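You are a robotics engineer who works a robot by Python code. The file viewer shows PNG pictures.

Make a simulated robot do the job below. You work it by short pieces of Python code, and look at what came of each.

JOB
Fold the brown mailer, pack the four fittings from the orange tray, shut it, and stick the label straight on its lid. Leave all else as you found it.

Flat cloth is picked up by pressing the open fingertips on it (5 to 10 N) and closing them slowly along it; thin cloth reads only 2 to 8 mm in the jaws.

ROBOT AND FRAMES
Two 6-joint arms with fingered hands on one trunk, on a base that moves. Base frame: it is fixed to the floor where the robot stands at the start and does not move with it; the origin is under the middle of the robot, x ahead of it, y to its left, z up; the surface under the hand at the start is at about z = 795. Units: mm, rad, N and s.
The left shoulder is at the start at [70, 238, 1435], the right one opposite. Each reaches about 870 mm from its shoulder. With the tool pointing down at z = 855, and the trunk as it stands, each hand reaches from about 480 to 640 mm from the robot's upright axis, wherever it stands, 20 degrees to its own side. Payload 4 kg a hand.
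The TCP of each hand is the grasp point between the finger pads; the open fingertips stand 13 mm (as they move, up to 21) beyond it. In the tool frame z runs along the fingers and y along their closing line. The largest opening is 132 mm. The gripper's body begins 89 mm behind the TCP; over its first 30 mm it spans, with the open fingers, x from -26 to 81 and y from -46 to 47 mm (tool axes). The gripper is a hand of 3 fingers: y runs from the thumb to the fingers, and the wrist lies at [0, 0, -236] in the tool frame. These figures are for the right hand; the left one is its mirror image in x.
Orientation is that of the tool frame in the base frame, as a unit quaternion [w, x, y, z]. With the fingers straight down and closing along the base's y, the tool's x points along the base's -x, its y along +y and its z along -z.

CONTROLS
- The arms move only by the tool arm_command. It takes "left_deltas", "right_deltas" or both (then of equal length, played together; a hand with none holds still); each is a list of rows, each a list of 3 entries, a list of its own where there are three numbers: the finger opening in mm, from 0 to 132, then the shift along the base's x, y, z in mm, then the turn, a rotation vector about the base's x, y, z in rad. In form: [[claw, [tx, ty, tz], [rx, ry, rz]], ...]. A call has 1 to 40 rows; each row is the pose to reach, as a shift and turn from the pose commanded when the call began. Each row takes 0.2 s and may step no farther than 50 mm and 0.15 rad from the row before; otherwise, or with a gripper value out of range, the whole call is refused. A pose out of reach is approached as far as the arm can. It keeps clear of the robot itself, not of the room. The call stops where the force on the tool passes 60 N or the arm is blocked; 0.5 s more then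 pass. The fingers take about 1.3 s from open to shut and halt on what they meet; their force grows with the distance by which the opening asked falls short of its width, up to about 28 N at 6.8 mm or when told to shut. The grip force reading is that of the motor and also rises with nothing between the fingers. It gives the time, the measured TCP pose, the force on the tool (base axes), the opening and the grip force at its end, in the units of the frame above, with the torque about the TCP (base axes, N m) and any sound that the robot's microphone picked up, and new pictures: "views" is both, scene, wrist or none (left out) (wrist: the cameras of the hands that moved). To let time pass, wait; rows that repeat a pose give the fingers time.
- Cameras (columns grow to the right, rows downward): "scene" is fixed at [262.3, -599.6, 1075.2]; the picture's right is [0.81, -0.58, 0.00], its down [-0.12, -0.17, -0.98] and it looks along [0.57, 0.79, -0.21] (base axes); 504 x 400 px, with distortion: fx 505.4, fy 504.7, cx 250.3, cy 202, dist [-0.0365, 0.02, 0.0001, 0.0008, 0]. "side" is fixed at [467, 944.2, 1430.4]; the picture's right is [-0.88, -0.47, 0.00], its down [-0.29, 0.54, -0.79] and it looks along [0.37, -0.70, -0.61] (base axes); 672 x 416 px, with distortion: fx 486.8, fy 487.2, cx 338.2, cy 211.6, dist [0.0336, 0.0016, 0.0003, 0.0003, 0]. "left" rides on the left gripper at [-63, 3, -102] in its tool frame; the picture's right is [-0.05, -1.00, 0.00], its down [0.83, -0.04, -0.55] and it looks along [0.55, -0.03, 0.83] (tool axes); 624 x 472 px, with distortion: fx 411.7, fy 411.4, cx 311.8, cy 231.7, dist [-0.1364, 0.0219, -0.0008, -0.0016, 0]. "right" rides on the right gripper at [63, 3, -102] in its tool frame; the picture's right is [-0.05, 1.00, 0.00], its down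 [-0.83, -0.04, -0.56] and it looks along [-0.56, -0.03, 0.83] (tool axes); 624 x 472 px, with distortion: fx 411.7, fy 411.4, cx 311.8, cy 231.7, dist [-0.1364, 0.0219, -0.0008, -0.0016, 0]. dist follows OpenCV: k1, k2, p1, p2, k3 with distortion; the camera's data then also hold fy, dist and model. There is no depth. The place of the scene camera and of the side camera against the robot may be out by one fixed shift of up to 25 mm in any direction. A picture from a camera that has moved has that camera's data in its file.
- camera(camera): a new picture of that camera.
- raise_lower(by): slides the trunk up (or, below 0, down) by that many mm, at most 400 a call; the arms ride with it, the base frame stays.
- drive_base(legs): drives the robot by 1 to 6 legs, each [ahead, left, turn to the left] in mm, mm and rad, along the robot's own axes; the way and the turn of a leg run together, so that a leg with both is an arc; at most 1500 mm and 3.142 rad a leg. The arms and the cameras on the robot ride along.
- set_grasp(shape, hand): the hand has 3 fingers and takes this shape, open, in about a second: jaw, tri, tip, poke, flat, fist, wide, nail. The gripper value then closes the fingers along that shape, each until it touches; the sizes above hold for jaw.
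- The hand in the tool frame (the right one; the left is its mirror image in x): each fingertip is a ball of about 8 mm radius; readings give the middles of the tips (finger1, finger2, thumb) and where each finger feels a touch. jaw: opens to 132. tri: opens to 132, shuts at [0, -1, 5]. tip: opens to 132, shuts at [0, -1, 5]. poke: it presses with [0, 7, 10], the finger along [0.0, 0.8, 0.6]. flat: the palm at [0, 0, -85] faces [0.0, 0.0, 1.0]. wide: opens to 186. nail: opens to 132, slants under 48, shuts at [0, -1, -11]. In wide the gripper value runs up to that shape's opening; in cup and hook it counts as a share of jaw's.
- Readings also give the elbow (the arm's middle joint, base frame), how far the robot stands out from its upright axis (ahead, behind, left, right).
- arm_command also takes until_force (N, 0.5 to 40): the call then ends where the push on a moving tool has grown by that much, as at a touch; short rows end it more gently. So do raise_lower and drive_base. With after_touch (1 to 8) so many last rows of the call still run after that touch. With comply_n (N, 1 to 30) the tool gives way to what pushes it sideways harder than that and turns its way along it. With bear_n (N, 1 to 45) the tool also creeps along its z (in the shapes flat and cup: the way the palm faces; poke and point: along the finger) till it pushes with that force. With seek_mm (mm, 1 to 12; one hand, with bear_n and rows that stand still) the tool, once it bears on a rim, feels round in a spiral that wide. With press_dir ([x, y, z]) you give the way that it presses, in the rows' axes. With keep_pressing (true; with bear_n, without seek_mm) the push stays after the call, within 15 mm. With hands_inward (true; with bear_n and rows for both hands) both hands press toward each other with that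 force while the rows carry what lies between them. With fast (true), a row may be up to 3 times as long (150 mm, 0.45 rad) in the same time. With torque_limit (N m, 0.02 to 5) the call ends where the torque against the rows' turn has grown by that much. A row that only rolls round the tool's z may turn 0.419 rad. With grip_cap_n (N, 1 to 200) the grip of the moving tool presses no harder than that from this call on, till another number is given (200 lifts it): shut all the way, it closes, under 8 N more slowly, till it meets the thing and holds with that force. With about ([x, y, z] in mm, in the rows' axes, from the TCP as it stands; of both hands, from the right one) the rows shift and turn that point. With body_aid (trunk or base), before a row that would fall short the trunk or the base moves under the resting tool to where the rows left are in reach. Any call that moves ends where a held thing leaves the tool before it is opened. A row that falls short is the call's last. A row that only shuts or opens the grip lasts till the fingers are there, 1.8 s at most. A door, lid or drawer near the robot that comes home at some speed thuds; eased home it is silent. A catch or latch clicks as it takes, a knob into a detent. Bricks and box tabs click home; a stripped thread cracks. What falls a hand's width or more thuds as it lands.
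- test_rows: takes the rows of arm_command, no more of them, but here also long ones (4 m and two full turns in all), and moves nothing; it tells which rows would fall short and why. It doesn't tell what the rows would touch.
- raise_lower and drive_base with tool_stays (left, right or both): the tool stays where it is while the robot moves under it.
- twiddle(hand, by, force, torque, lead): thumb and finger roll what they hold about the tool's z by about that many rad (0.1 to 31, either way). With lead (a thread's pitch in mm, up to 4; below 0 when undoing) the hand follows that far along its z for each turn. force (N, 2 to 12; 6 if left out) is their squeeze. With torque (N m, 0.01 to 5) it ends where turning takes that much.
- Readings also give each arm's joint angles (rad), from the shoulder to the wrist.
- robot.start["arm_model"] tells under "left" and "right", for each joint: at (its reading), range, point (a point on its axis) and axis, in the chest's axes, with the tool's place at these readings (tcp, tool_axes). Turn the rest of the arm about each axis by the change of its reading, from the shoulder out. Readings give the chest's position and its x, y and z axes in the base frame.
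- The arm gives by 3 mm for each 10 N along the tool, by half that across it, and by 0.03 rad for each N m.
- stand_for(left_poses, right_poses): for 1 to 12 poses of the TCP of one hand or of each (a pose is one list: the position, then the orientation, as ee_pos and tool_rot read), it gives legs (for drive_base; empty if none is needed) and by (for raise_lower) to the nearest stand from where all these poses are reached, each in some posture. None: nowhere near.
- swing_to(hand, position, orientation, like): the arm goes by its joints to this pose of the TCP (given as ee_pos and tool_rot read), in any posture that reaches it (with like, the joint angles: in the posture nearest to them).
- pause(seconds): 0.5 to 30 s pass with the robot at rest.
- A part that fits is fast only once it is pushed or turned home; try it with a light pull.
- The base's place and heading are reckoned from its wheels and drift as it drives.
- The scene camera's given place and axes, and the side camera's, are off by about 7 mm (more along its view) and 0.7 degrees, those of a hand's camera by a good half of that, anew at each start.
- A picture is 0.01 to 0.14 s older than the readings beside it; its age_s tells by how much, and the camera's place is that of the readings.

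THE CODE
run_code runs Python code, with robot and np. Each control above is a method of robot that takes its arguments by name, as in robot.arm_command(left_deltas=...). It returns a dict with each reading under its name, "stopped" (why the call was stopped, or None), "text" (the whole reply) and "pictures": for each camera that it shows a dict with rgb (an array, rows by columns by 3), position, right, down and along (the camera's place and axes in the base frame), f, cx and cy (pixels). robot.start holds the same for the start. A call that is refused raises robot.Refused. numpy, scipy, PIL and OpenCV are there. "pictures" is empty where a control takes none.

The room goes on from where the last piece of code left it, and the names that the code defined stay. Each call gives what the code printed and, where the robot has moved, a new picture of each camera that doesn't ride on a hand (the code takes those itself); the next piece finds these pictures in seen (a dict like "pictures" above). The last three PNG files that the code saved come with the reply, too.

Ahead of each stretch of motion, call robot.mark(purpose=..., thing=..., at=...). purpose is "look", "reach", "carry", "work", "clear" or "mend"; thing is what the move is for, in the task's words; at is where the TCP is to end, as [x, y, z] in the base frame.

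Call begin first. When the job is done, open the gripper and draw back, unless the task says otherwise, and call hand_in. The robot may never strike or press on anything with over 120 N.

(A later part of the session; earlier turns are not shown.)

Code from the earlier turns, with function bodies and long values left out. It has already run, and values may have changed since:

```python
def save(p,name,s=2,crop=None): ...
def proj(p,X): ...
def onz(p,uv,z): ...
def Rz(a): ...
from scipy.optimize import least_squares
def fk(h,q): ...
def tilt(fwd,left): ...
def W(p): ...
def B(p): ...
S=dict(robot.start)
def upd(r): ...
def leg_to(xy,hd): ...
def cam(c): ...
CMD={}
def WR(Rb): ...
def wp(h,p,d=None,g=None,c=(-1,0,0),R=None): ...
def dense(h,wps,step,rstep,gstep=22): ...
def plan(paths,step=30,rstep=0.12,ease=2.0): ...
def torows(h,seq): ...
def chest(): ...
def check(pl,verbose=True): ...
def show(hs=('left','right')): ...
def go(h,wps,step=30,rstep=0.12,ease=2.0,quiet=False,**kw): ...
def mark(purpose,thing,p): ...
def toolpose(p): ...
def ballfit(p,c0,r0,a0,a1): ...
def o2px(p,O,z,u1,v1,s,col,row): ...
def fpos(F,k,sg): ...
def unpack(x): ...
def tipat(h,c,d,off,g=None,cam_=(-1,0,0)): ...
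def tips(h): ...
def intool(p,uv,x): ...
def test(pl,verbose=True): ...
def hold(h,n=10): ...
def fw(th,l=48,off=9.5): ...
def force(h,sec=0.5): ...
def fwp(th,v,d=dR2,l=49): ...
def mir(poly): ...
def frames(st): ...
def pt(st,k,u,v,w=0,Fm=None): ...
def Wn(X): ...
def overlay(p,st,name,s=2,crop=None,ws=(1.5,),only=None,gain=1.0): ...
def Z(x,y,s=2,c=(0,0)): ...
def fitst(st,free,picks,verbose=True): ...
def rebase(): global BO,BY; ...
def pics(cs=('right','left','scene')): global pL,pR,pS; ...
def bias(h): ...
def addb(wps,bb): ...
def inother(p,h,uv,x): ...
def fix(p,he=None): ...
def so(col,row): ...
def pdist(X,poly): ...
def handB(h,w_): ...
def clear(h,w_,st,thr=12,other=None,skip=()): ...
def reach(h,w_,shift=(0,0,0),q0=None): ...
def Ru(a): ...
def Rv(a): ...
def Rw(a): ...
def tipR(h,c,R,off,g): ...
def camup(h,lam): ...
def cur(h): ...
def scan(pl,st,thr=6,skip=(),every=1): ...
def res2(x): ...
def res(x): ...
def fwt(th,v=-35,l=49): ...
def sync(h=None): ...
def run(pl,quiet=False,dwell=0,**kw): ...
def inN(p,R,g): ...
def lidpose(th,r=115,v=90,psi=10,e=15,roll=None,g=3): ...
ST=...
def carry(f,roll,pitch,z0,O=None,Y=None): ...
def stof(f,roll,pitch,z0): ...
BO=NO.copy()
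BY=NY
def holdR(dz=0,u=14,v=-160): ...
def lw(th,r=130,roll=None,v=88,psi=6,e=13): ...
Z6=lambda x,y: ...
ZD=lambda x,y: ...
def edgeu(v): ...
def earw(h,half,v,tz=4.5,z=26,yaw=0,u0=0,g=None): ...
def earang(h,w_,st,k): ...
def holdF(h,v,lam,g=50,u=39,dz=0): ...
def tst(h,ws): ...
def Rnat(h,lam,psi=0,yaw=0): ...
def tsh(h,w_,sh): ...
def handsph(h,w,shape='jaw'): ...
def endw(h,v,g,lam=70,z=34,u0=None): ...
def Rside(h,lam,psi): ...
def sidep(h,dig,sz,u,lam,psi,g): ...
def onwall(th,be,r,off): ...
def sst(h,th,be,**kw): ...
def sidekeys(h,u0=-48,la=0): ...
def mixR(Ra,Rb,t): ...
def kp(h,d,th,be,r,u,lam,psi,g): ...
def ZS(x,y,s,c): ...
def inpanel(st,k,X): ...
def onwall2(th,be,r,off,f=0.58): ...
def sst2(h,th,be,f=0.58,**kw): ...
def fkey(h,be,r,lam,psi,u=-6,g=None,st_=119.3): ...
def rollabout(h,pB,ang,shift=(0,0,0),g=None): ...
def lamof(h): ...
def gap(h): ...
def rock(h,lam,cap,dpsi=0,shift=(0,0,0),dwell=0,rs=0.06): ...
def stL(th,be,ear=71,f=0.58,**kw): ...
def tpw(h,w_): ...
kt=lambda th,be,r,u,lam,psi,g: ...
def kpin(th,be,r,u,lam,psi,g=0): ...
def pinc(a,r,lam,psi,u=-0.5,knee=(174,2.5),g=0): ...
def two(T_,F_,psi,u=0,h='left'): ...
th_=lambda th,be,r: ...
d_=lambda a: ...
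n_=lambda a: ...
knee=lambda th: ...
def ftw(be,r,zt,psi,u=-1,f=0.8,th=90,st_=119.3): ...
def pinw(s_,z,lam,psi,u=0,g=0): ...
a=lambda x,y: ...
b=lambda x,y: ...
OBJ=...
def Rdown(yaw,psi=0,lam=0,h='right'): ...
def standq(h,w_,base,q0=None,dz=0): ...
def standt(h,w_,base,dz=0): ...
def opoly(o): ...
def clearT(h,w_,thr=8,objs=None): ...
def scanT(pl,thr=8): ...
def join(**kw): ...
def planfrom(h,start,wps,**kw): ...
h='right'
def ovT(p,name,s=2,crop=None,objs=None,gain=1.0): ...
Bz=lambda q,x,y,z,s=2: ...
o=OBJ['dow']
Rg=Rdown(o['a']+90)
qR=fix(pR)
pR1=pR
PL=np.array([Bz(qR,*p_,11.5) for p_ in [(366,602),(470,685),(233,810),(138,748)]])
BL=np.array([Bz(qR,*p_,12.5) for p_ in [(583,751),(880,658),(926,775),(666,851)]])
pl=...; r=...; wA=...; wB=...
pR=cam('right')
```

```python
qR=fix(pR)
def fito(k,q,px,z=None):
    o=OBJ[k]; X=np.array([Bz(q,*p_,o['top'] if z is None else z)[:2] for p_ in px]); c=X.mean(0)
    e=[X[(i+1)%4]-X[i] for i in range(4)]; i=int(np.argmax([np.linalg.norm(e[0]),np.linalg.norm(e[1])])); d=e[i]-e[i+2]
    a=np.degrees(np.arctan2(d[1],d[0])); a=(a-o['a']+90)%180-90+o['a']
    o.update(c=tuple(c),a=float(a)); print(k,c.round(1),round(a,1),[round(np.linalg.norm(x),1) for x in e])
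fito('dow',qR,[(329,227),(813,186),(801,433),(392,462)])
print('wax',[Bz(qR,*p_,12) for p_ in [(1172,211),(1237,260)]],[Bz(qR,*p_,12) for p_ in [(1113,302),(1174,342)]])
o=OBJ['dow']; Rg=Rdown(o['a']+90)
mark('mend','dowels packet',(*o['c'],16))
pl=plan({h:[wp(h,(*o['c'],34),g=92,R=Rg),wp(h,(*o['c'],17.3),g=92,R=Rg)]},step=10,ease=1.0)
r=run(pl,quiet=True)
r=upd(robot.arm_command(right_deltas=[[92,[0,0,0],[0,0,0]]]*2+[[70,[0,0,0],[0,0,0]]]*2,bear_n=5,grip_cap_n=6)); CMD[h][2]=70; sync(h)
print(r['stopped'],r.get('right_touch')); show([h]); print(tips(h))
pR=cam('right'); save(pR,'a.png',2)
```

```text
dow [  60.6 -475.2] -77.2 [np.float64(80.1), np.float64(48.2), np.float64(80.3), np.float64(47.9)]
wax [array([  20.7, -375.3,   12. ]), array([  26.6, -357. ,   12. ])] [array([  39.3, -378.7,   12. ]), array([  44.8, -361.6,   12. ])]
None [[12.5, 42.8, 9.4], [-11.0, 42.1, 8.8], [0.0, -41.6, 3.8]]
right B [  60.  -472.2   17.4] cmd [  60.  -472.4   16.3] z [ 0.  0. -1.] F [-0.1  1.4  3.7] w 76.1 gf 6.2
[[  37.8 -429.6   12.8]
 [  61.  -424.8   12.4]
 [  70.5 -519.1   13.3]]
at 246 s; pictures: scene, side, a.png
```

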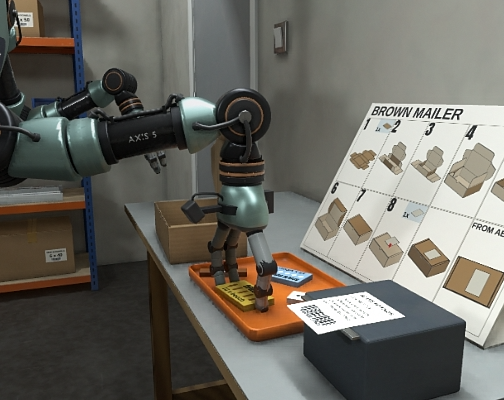

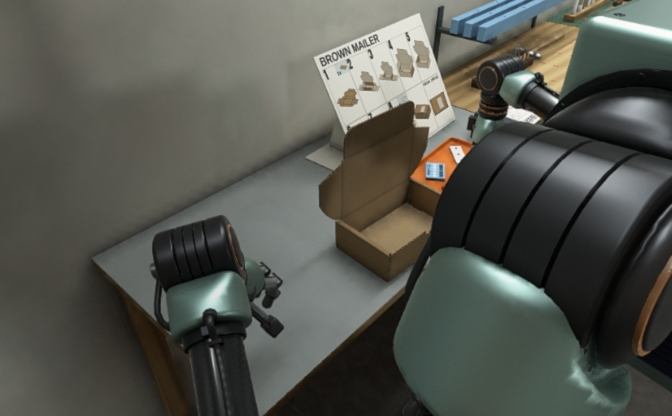

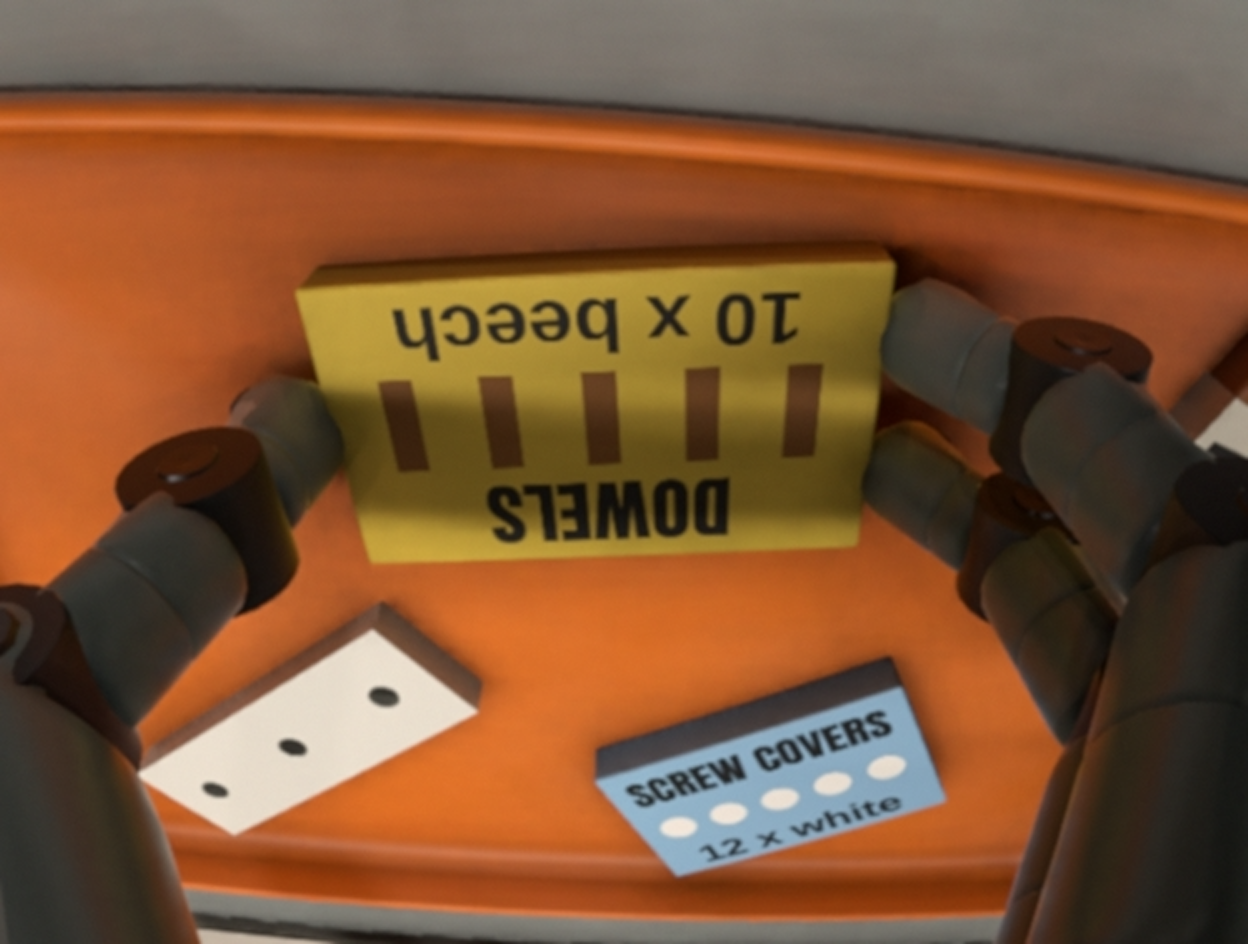

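```python
ax=CMD[h][1][:,0]; rv_=(ax*np.radians(-1.0))
# turn so that the thumb side goes down
t_=CMD[h][1]@np.array([0,-47.,4]); 
if np.cross(rv_,t_)[2]>0: rv_=-rv_
r=upd(robot.arm_command(right_deltas=[[70,[0,0,0],(rv_*k).tolist()] for k in (0.5,1,1,1,1)],bear_n=15,grip_cap_n=6)); sync(h)
print(r['stopped'],r.get('right_touch')); show([h]); print(tips(h))
pR=cam('right'); save(pR,'a.png',2)
```

```text
None [[12.6, 43.1, 9.3], [-10.7, 43.2, 8.0], [0.8, -47.6, 9.6]]
right B [  59.2 -473.7   17.9] cmd [  59.5 -473.7   13.3] z [ 0.01  0.01 -1.  ] F [-2.2  0.7 15.3] w 74.3 gf 5.5
[[  37.2 -432.    13.1]
 [  60.2 -426.4   13.4]
 [  69.4 -519.9   13.5]]
at 247 s; pictures: scene, side, a.png
```

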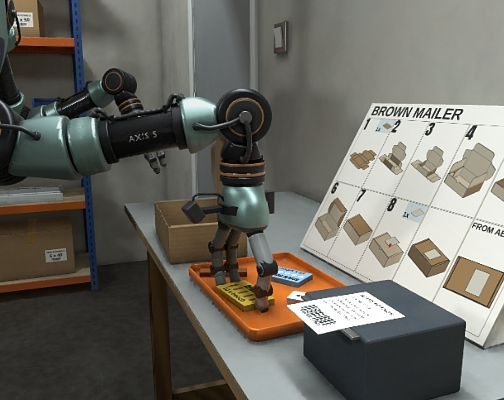

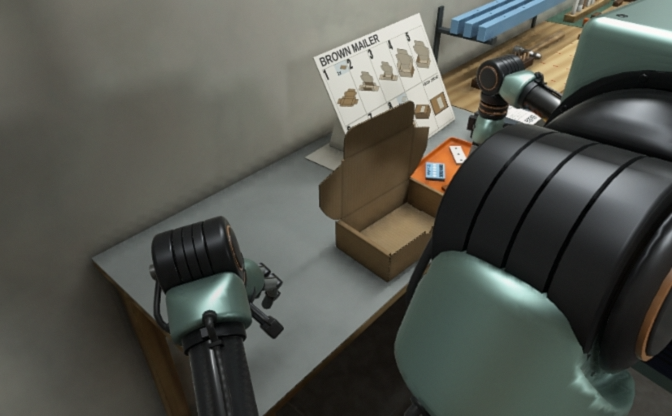

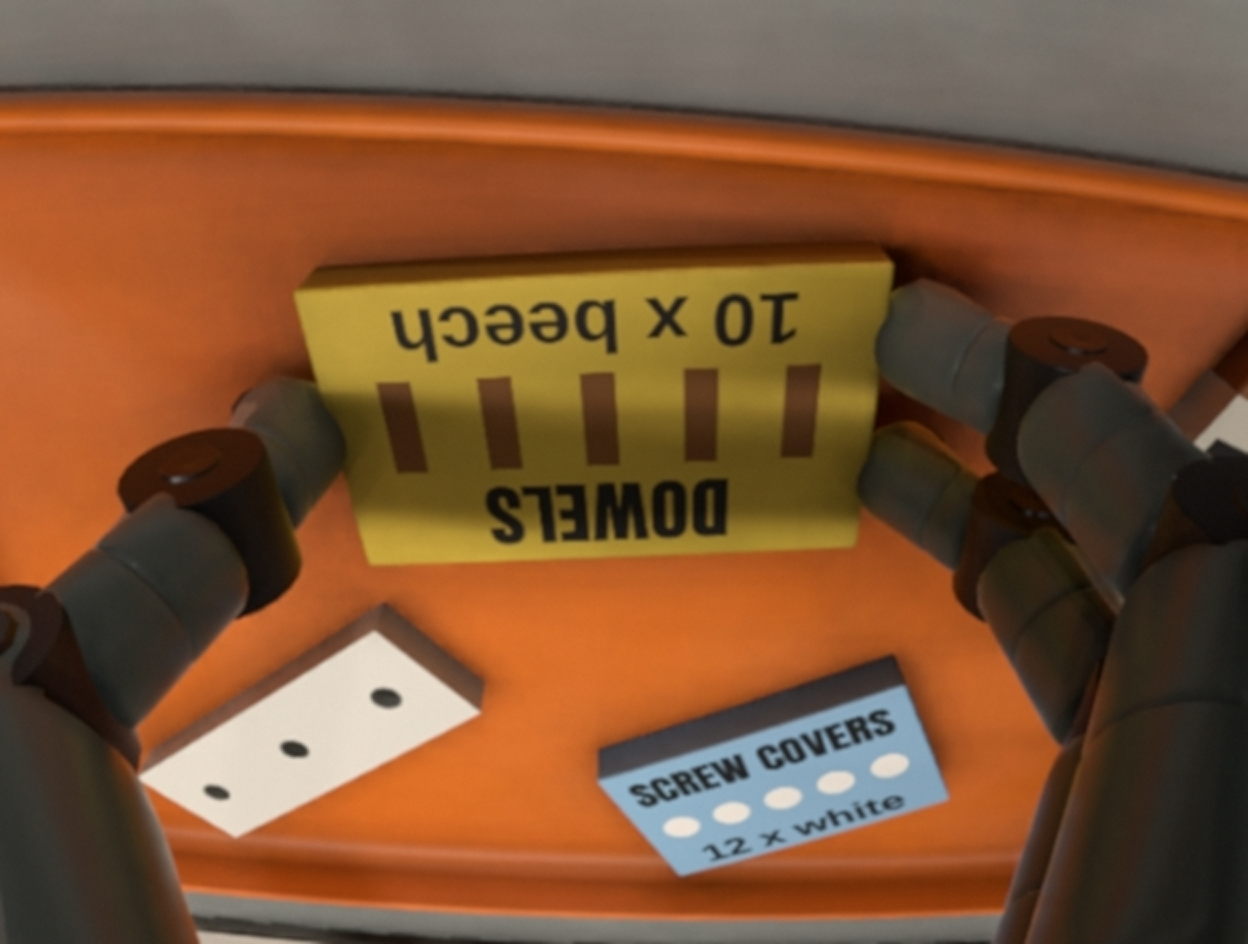

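```python
mark('carry','dowels packet',(59,-474,40))
pRa=pR
r=upd(robot.arm_command(right_deltas=[[70,[0,0,z],[0,0,0]] for z in (3,6,10,15,21,26)])); sync(h)
print(r['stopped'],r.get('right_touch')); show([h]); print(S['right_fingertips'])
pR=cam('right'); save(pR,'a.png',2)
```

```text
None [[11.9, 37.6, 5.2], [-12.6, 37.9, 5.5], [0.1, -41.2, 3.8]]
right B [  59.6 -474.6   37.3] cmd [  59.6 -474.6   37.3] z [ 0.    0.02 -1.  ] F [ 0.7  0.5 -0.5] w 74.3 gf 6.3
[[12.4, 43.8, 5.2], [-12.4, 44.2, 5.0], [-0.7, -47.5, 3.6]]
at 249 s; pictures: scene, side, a.png
```

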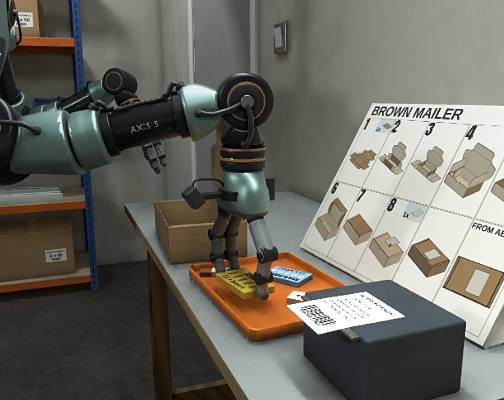

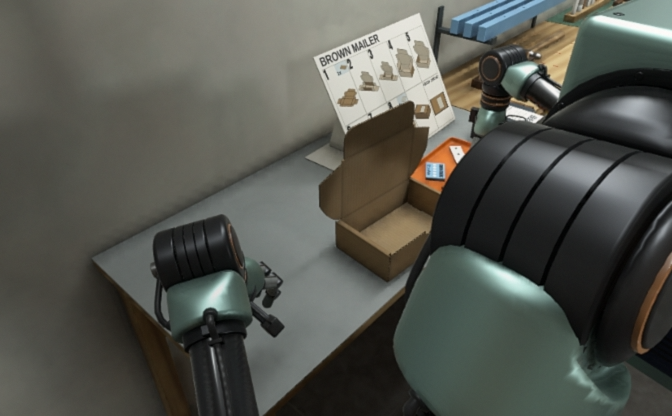

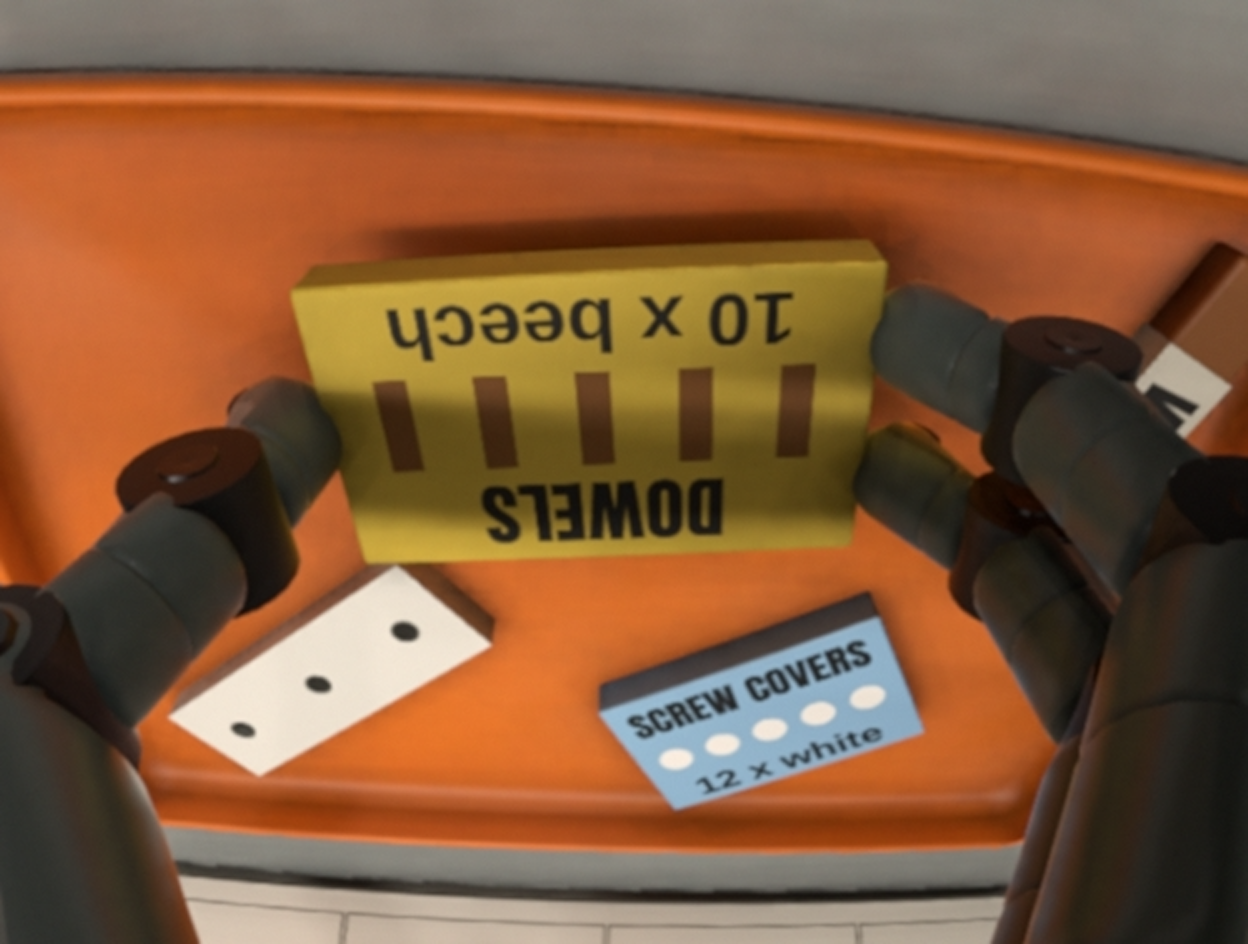

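```python
def inbox(u,v,z,g,lam,psi,yaw=0): 
    c=Rw(ST['dyaw'])@np.array([u,v,z])+[ST['du'],ST['dv'],0]
    return wp('right',c,g=g,R=Rw(ST['dyaw'])@Ru(lam)@Rv(-psi)@Rdown(yaw))
del OBJ['dow']
ws=[wp(h,(54,-440,72),g=70,R=Rdown(9,6,2)),inbox(-18,-170,100,70,7,12,3),inbox(-22,-50,102,70,11,13),inbox(-25,-8,78,70,14,10),inbox(-26,-3,45,70,12,5),inbox(-26,-3,26.5,70,11,3)]
q=None
for w_ in ws+[(ws[-1][0],ws[-1][1],84)]:
    q,e,m=reach(h,w_,q0=q); w2=(w_[0],w_[1],max(w_[2],75)); print(B(w_[0]).round(),q[1],q[5],tst(h,[w_])[:40],clear(h,w2,ST,12))
```

```text
[  54. -440.   72.] 0.48 -1.84 ok {}
[  35. -354.  100.] 0.39 -1.88 ok {}
[  35. -234.  102.] -0.06 -1.98 ok {}
[  33. -192.   78.] -0.18 -1.94 ok {}
[  32. -187.   45.] -0.21 -1.92 right hand would fall short: row 1 (row  {}
[  32. -187.   26.] -0.21 -1.89 right hand would fall short: row 1 (row  {'floor': (2, 'th_0tip'), 'table': (5, 'th_0tip')}
[  32. -187.   26.] -0.21 -1.89 right hand would fall short: row 1 (row  {'floor': (1, 'th_0tip'), 'table': (4, 'th_0tip')}
at 249 s; pictures: scene, side
```

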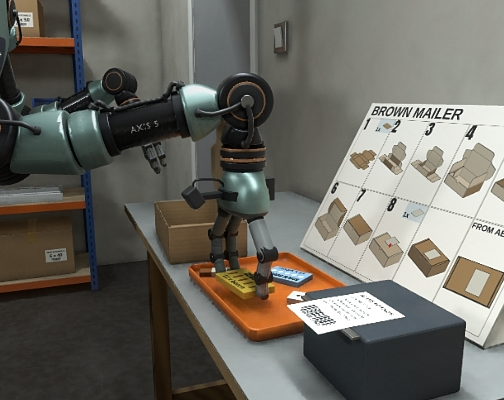

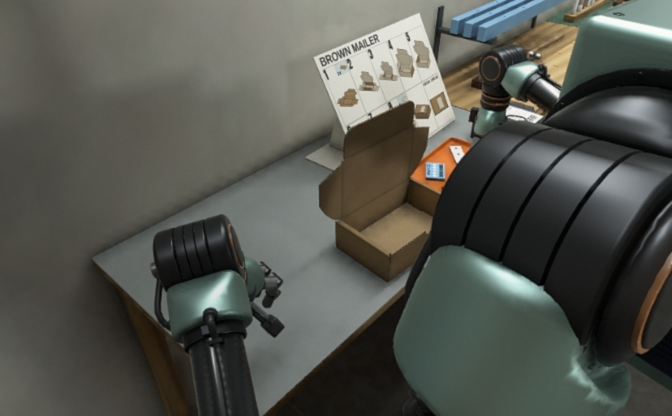

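```python
ws=[wp(h,(54,-440,72),g=70,R=Rdown(9,6,2)),inbox(-18,-170,100,70,7,12,3),inbox(-22,-58,102,70,11,14),inbox(-25,-18,78,70,13,10),inbox(-26,-15,45,70,11.5,5),inbox(-26,-15,25.5,70,10.5,3)]
q=None
for w_ in ws[3:]+[(ws[-1][0],ws[-1][1],84)]:
    q,e,m=reach(h,w_,q0=q); w2=(w_[0],w_[1],max(w_[2],75)); print(B(w_[0]).round(),q[1],q[5],tst(h,[w_])[:40],clear(h,w2,ST,14))
pl=plan({h:ws},step=[22,30,30,22,16,10],rstep=0.1,ease=2); check(pl); scan({h:[(p,R,75) for p,R,g in pl[h]]},ST,12)
mark('carry','dowels packet',B(ws[-1][0]))
r=run(pl); print(r.get('right_touch'))
pR=cam('right'); overlay(pR,ST,'a.png',2,only=('floor','F','Bk','iL','iR'))
```

```text
[  32. -202.   78.] -0.16 -1.95 ok {}
[  32. -199.   45.] -0.17 -1.93 ok {}
[  32. -199.   26.] -0.17 -1.9 ok {'floor': (1, 'th_0tip'), 'table': (4, 'th_0tip')}
[  32. -199.   26.] -0.17 -1.9 ok {'floor': (0, 'th_0tip'), 'table': (3, 'th_0tip')}
right rows 18 min margin 0.04 at 10, err 0.0, max dq 0.12 q [ 0.19 -0.17  0.    1.75  0.01 -1.9  -1.61]
right clear: {'floor': (1, 'th_0tip', 17), 'table': (4, 'th_0tip', 17)}
right hand would fall short: row 17, 18 (row 17: the arm would meet the robot's body; short by 6.0 mm and 0.017 rad; another posture of the arm reaches the last pose; with body_aid the robot looks for a place from which the rows are in reach)
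right 
Traceback (most recent call last):
  File "code166", line 8, in <module>
    r=run(pl); print(r.get('right_touch'))
  File "code36", line 8, in run
    if not test(pl): raise Exception('not in reach')
                     ^^^^^^^^^^^^^^^^^^^^^^^^^^^^^^^
Exception: not in reach
at 249 s; pictures: scene, side
```

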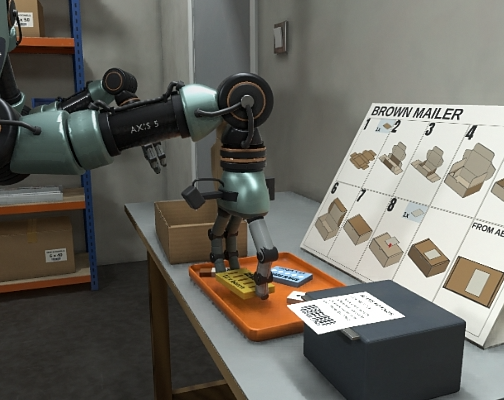

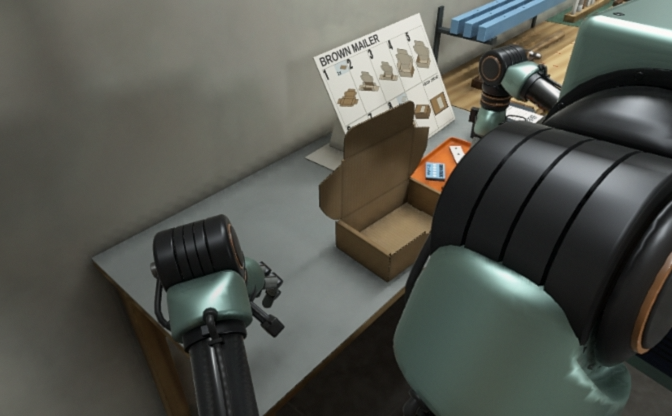

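```python
ws=[wp(h,(54,-440,72),g=70,R=Rdown(9,6,2)),inbox(-18,-170,100,70,7,12,3),inbox(-22,-62,102,70,11,14.5),inbox(-25,-24,80,70,13,11),inbox(-26,-24,45,70,11.5,5),inbox(-26,-25,25.5,70,10.5,3)]
pl=plan({h:ws},step=[22,30,30,22,16,10],rstep=0.1,ease=2); check(pl); scan({h:[(p,R,75) for p,R,g in pl[h]]},ST,14)
print(clear(h,(ws[-1][0],ws[-1][1],84),ST,14))
mark('carry','dowels packet',B(ws[-1][0]))
r=run(pl); print(r.get('right_touch'))
pR=cam('right'); overlay(pR,ST,'a.png',2,only=('floor','F','Bk','iL','iR'))
```

```text
right rows 18 min margin 0.05 at 10, err 0.0, max dq 0.11 q [ 0.19 -0.14  0.    1.75  0.05 -1.9  -1.6 ]
right clear: {'tR': (9, 'th_2', 16), 'iR': (7, 'th_2', 17), 'floor': (1, 'th_0tip', 17), 'eFR': (11, 'th_2', 16), 'table': (4, 'th_0tip', 17)}
{'floor': (0, 'th_0tip'), 'eFR': (10, 'th_2'), 'oR': (13, 'th_2'), 'tR': (8, 'th_2'), 'iR': (7, 'th_2'), 'table': (3, 'th_0tip')}
stopped: None {'right_touch': [[12.3, 38.2, 5.4], [-12.1, 37.4, 5.5], [2.5, -45.5, 7.4]]}
t 252.8
right B [  31.8 -208.1   26.2] cmd [  31.3 -209.2   25.5] z [ 0.05  0.18 -0.98] F [-1.   0.4  3.1] w 74.3 gf 6.0
[[12.3, 38.2, 5.4], [-12.1, 37.4, 5.5], [2.5, -45.5, 7.4]]
at 253 s; pictures: scene, side, a.png
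```

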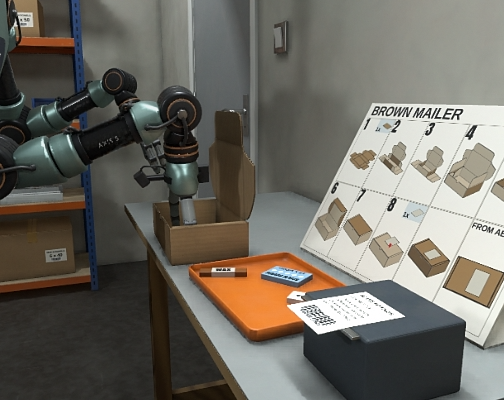

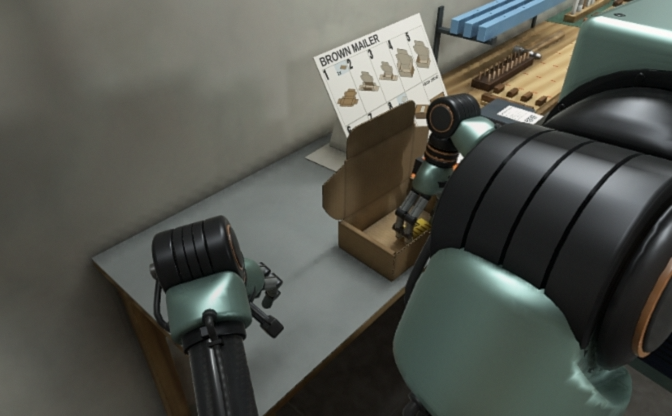

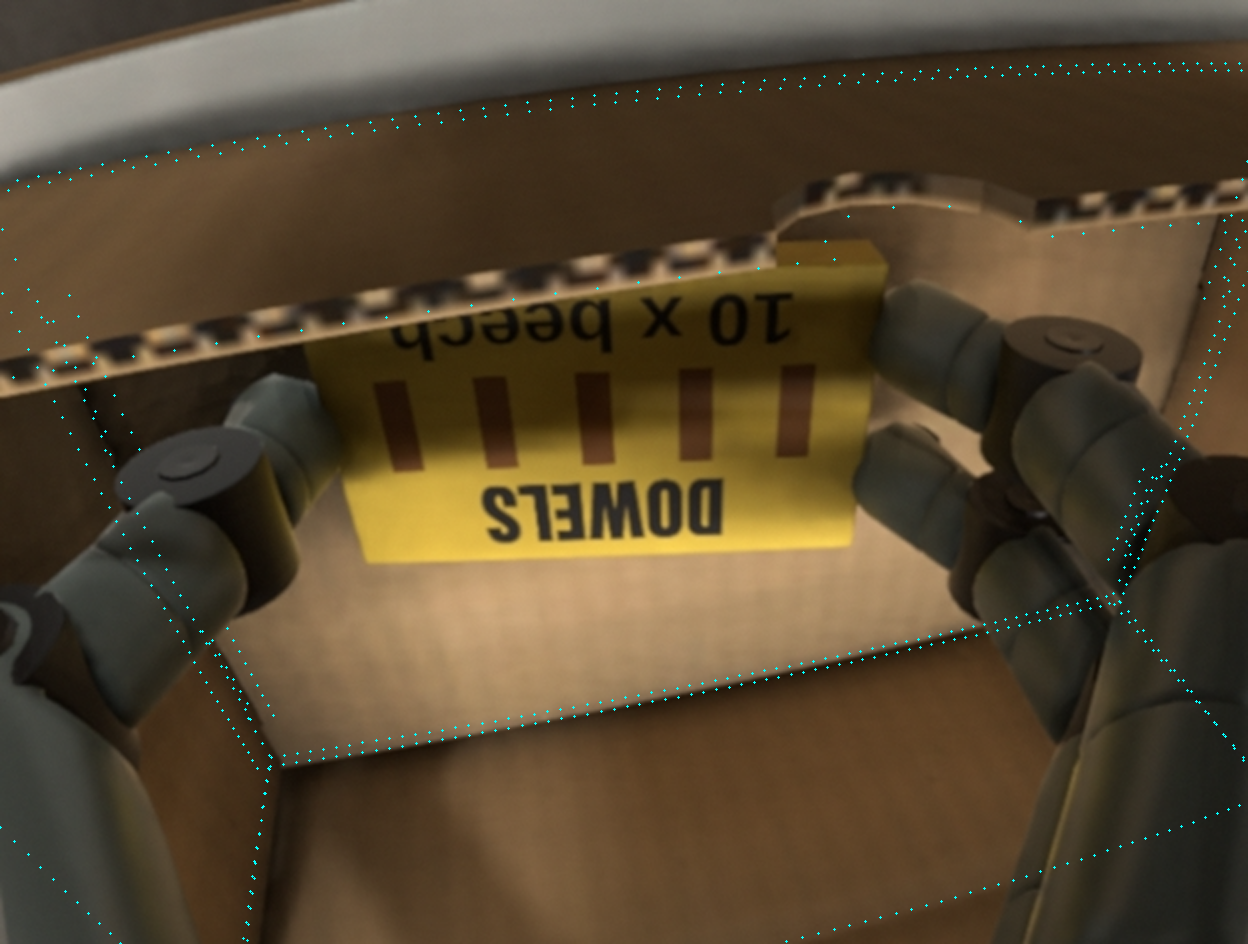

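```python
def thick(p,top,bot,z0=4):
    q=fix(p); X=onz(q,Z(*bot),BO[2]+z0); f=lambda t:proj(q,X+[0,0,t[0]])-Z(*top); s=least_squares(f,[8.]); return round(s.x[0],1),s.fun.round(1).tolist()
print('blue',thick(pRa,(599,777),(599,748)),thick(pRa,(898,686),(893,657)),thick(pR1,(583,751),(584,724)),thick(pR1,(880,658),(871,633)))
print('plate',thick(pRa,(375,630),(385,602)),thick(pRa,(481,711),(485,684)),thick(pR1,(366,602),(376,577)),thick(pR1,(470,685),(473,661)))
print('dow',thick(pRa,(295,292),(315,266)),thick(pRa,(893,262),(879,242)),thick(pR1,(307,270),(326,249)))
pS=cam('scene'); pD=cam('side'); c2=(300,90)
overlay(pD,ST,'a.png',s=5,crop=(300,90,470,300)); overlay(pS,ST,'b.png',s=5,crop=(140,95,270,280))
```

```text
blue (np.float64(7.5), [-0.3, -0.0]) (np.float64(7.2), [2.3, -0.8]) (np.float64(7.4), [-0.1, -0.0]) (np.float64(7.1), [-0.4, 0.1])
plate (np.float64(7.4), [0.4, 0.1]) (np.float64(6.9), [-0.2, -0.0]) (np.float64(7.2), [0.5, 0.2]) (np.float64(6.6), [-0.8, -0.1])
dow (np.float64(9.3), [-0.7, -0.6]) (np.float64(7.7), [0.7, -0.6]) (np.float64(9.0), [0.0, 0.0])
at 253 s; pictures: a.png, b.png
```

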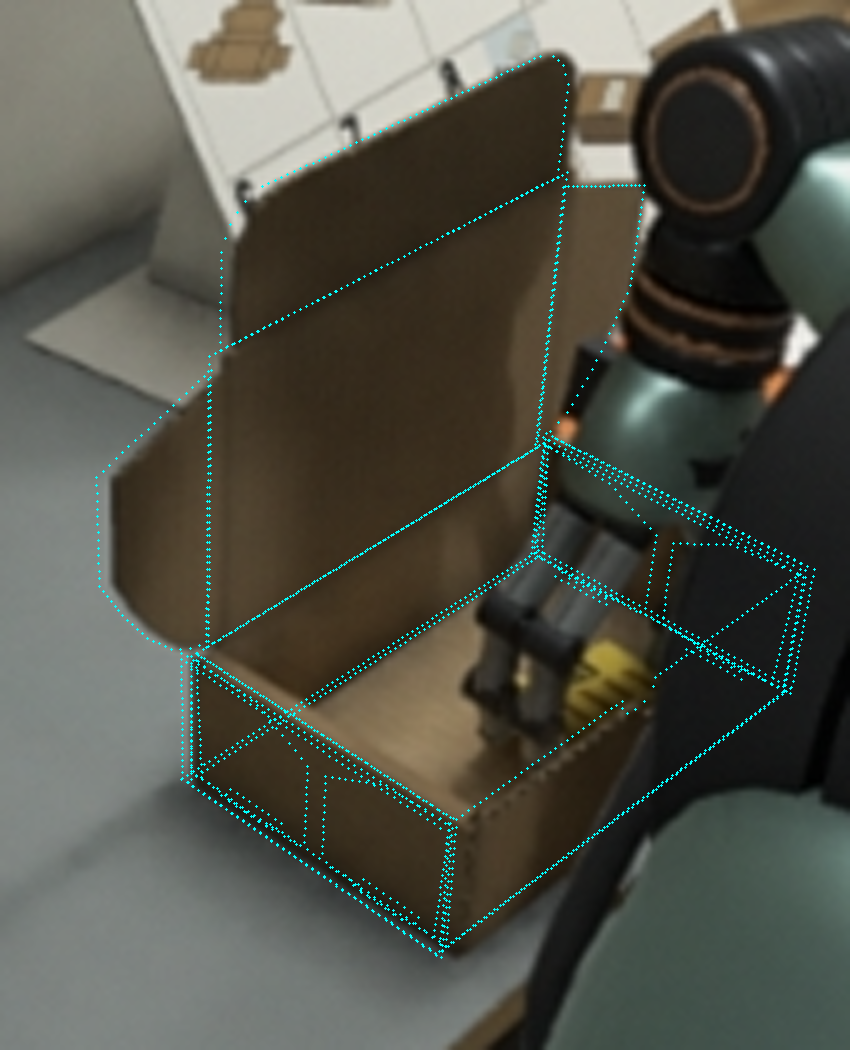

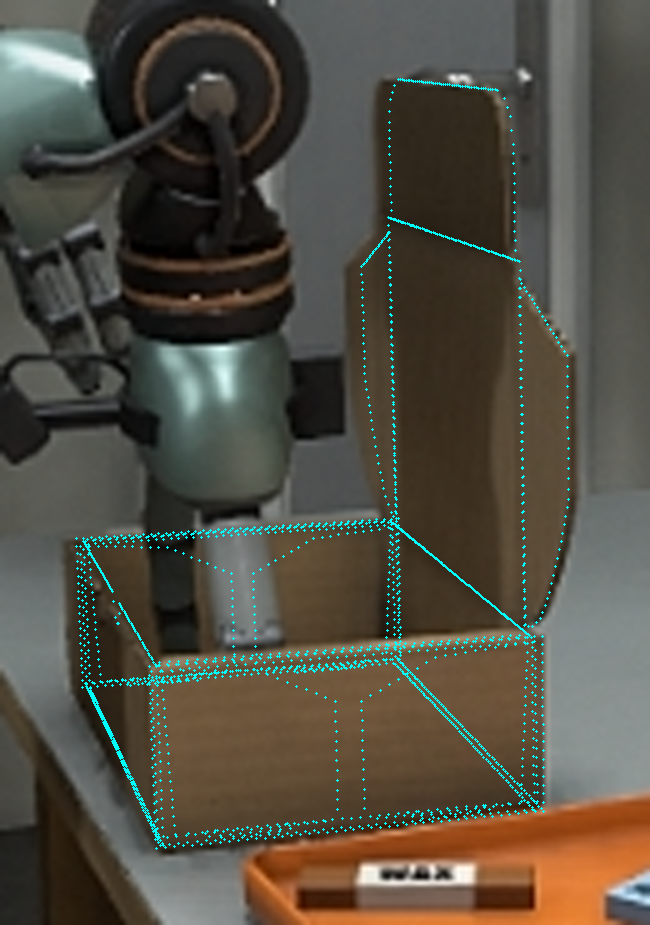

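```python
c3=(140,95)
pk=[(pD,'wL',(232.8,150.8,0),ZS(111,476,5,c2)),(pD,'wL',(186,150.8,0),ZS(112,582,5,c2)),(pD,'floor',(-68,110,-1.5),ZS(456,957,5,c2)),(pD,'floor',(68,110,-1.5),ZS(195,782,5,c2)),(pD,'F',(-128.8,105.5,0),ZS(470,822,5,c2)),(pD,'flap',((314.5,-60,0),(314.5,60,0)),ZS(400,118,5,c2)),
(pR,'floor',((65,-90,1.5),(65,50,1.5)),Z(300,766)),(pR,'floor',((65,-90,1.5),(65,50,1.5)),Z(960,636)),(pR,'floor',(65,-100.9,1.5),Z(283,768)),(pR,'floor',((-40,100.9,1.5),(40,100.9,1.5)),Z(1203,280)),(pR,'F',(-128.8,-10,1.5),Z(776,265)),(pR,'F',(-128.8,10,1.5),Z(1034,227)),(pR,'F',((-128.8,-100,1.5),(-128.8,-20,1.5)),Z(10,397))]
ST=fitst(ST,['du','dv','dyaw','F','Bk'],pk)
o=OBJ['blue']; p0,R0,_=CMD[h]
wH=wp(h,(o['c'][0]-14,o['c'][1]+6,62),g=100,R=Rdown(o['a'],4))
ws=[(p0+[0,0,2.]+Rz(BY)@np.array([0,1.5,0]),R0,86),inbox(-25,-19,48,86,12.5,6),inbox(-24,-22,84,86,14,12),inbox(-24,-62,104,86,12,15),wp(h,(40,-345,104),g=88,R=Rdown(-20,12,4)),wp(h,(85,-405,85),g=95,R=Rdown(-42,8,0)),wH]
pl=plan({h:ws},step=[3,16,26,32,34,32,22],rstep=0.13,ease=1.5); check(pl); scan(pl,ST,16); scanT(pl,14); print(test(pl))
```

```text
{'du': 58.6, 'dv': -188.3, 'dyaw': -0.4, 'F': 89.0, 'Bk': 91.0} res [ -1.1   0.4  -0.9   0.9  -1.2   0.6  -2.3   0.4  -0.3   0.1   0.7   0.1
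   1.6   1.7  -0.1  -0.5   0.5  -0.4 -15.1   3.6   1.4]
right rows 15 min margin 0.05 at 8, err 0.0, max dq 0.16 q [ 0.61  0.22  0.    1.23  0.14 -1.8  -0.82]
right clear: {'floor': (1, 'th_0tip', 0), 'tR': (14, 'th_2', 1), 'iR': (13, 'th_2', 0), 'table': (4, 'th_0tip', 0), 'wR': (6, 'f1_2', 11)}
right tray: {}
True
at 253 s; pictures: scene, side
```

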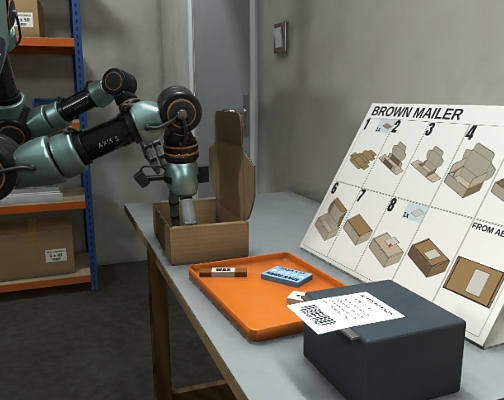

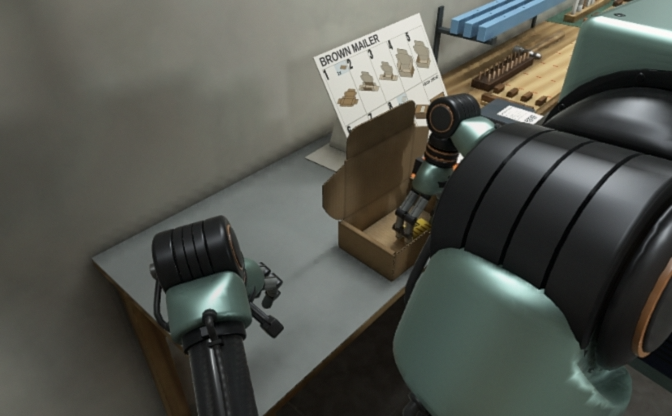

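```python
wH=wp(h,(o['c'][0]-12,o['c'][1]-2,58),g=126,R=Rdown(o['a'],4))
ws=[(p0+[0,0,2.]+Rz(BY)@np.array([0,1.5,0]),R0,86),inbox(-25,-19,48,86,12.5,6),inbox(-24,-22,84,86,14,12),inbox(-24,-62,104,86,12,15),wp(h,(34,-350,104),g=88,R=Rdown(-16,12,4)),wp(h,(74,-424,86),g=100,R=Rdown(-38,8,0)),wH]
pl=plan({h:ws},step=[3,16,26,32,34,32,22],rstep=0.13,ease=1.5); check(pl); scan(pl,ST,20); scanT(pl,14); print(clear(h,(wH[0],wH[1],132),ST,20))
mark('reach','screw covers packet',B(wH[0]))
r=run(pl)
r=upd(robot.set_grasp(shape='nail',hand='right')); CMD[h][2]=132; sync(h); print(r['text'][:900])
pics(); pD=cam('side'); ovT(pR,'a.png'); overlay(pD,ST,'b.png',s=5,crop=(300,90,470,300))
```

```text
right rows 16 min margin 0.06 at 4, err 0.0, max dq 0.16 q [ 0.62  0.24  0.    1.2   0.15 -1.78 -0.83]
right clear: {'floor': (1, 'th_0tip', 0), 'F': (17, 'f1_1', 0), 'eFR': (17, 'th_2', 0), 'tR': (14, 'th_2', 1), 'iR': (13, 'th_2', 0), 'table': (4, 'th_0tip', 0), 'oR': (16, 'th_0tip', 5), 'wR': (19, 'cam', 15)}
right tray: {}
{'wR': (19, 'cam')}
t 257.0
right B [ 132.2 -425.4   57.1] cmd [ 132.9 -424.7   58. ] z [ 0.04 -0.06 -1.  ] F [ 0.  -0.4  0.7] w 125.7 gf 0.2
time_s: 257.9
left_ee_pos: [800.7, 584.7, 899.9]
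left_tool_rot: [0.211, 0.961, -0.122, 0.135]
left_contact_force: [0.4, 0.7, 0.1]
left_moment: [0.01, 0.0, -0.01]
left_grip_width: 35.3
left_grasp_force: 0.1
left_shape: wide
left_fingertips: [[-11.6, 26.2, 4.9], [12.3, 25.7, 5.5], [-0.2, -27.0, 3.8]]
left_joint angles: [-0.115, 0.569, 0.0, 2.222, 0.803, -1.522, -1.03]
left_elbow: [518.3, 882.2, 999.6]
right_ee_pos: [714.4, -32.8, 852.3]
right_tool_rot: [0.029, 0.575, 0.817, -0.02]
right_contact_force: [0.4, -0.1, -0.4]
right_moment: [0.01, -0.01, -0.01]
right_grip_width: 131.8
right_grasp_force: 0.1
right_shape: nail
right_fingertips: [[11.8, 73.8, 4.9], [-12.0, 74.3, 5.2], [0.7, -75.4, 3.8]]
right_joint angles: [0.604, 0.244, 0.0, 1.23, 0.161, -1.789, -0.833]
right_elbow: [430.1, 133.4, 1035.6]
trunk travel left (down, up): [-717.0, 223.0]
robot x, y, heading: [302.7, 527.1, -0.391]
stand
at 258 s; pictures: scene, side, a.png, b.png
```

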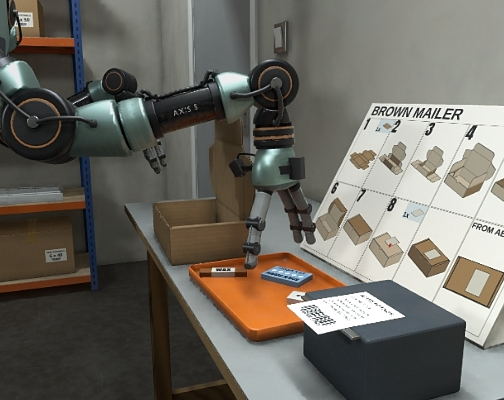

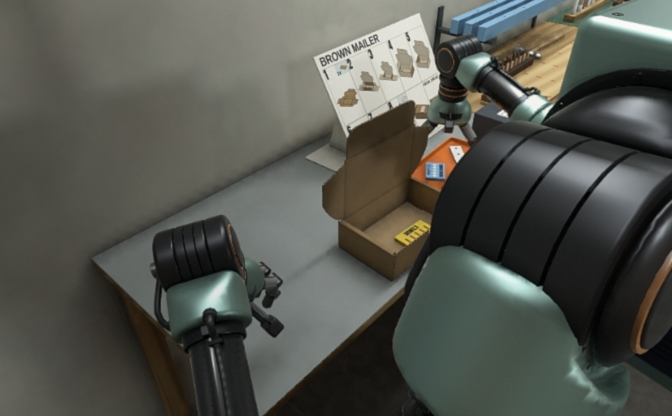

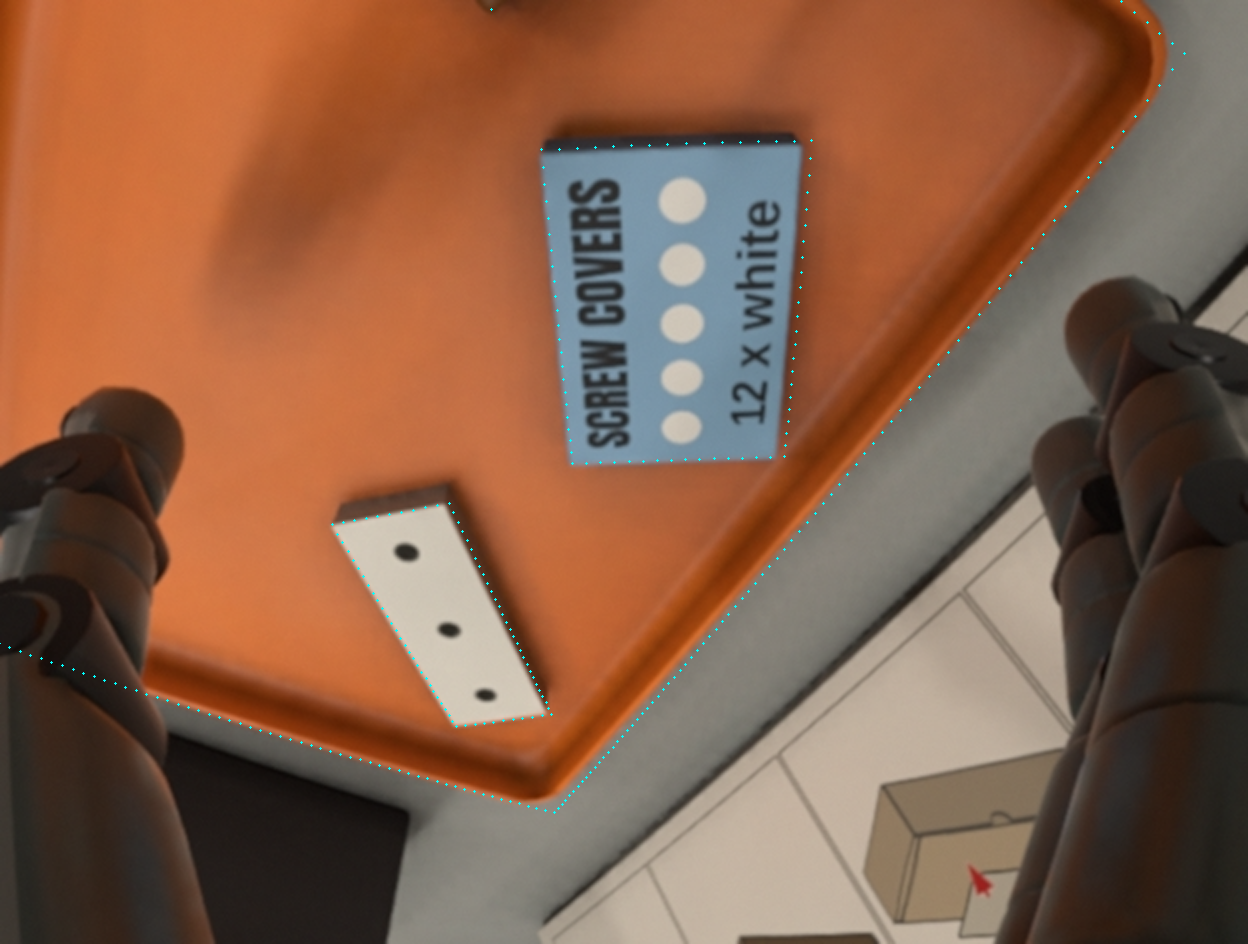

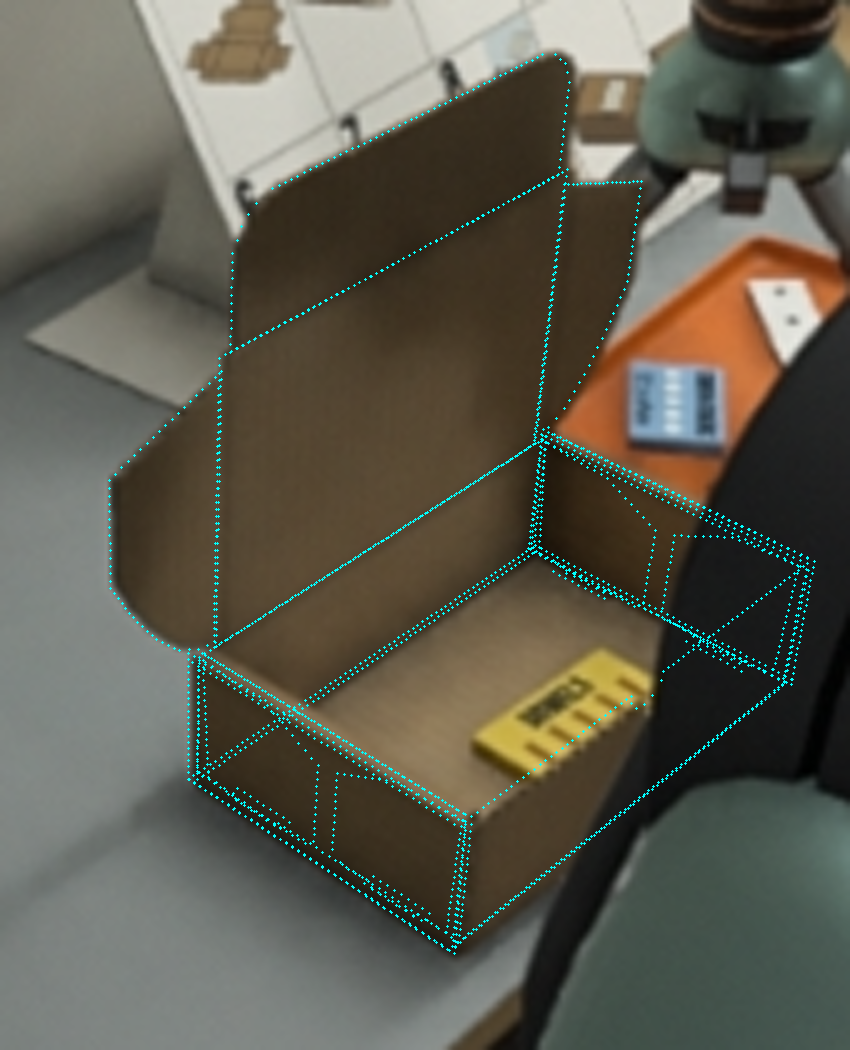

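```python
qR=fix(pR); OBJ['blue']['top']=11.7; OBJ['plate']['top']=11.4
fito('blue',qR,[(542,153),(801,146),(776,458),(571,465)]); fito('plate',qR,[(333,524),(447,503),(547,713),(457,726)])
print('rim floor edge',[Bz(qR,*p_,5) for p_ in [(1000,180),(850,365),(700,550)]],'inner top',[Bz(qR,*p_,18) for p_ in [(1060,190),(900,375),(730,575)]])
o=OBJ['blue']; ax_=np.array([np.cos(np.radians(o['a'])),np.sin(np.radians(o['a']))]); c_=np.array(o['c'])-6*ax_
wA=wp(h,(*c_,26),g=49,R=Rdown(o['a']))
pl=plan({h:[wA]},step=12,ease=1.0)
mark('reach','screw covers packet',(*c_,8))
r=run(pl,dwell=1); print(S['right_fingertips'],tips(h))
pR=cam('right'); ovT(pR,'a.png'); pS=cam('scene'); save(pS,'b.png',8,crop=(235,215,335,305))
```

```text
blue [ 144.8 -424. ] -54.4 [np.float64(43.5), np.float64(65.9), np.float64(43.8), np.float64(66.2)]
plate [ 148.3 -526.4] -43.6 [np.float64(28.2), np.float64(80.4), np.float64(27.5), np.float64(81.0)]
rim floor edge [array([ 179.9, -368.6,    5. ]), array([ 183.3, -414.2,    5. ]), array([ 188.6, -473.5,    5. ])] inner top [array([ 182.5, -363.4,   18. ]), array([ 185.2, -406.2,   18. ]), array([ 190.9, -466.7,   18. ])]
t 259.5
right B [ 141.  -420.3   26.5] cmd [ 141.3 -419.2   26. ] z [ 0.  0. -1.] F [ 0.1  0.2 -0.2] w 55.4 gf 0.0
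[[12.7, 34.2, -9.0], [-11.8, 32.3, -9.0], [-0.3, -37.5, -6.4]] [[ 161.5 -390.2   35.7]
 [ 174.1 -411.2   35.6]
 [ 110.6 -442.3   32.7]]
at 260 s; pictures: scene, side, a.png, b.png
```

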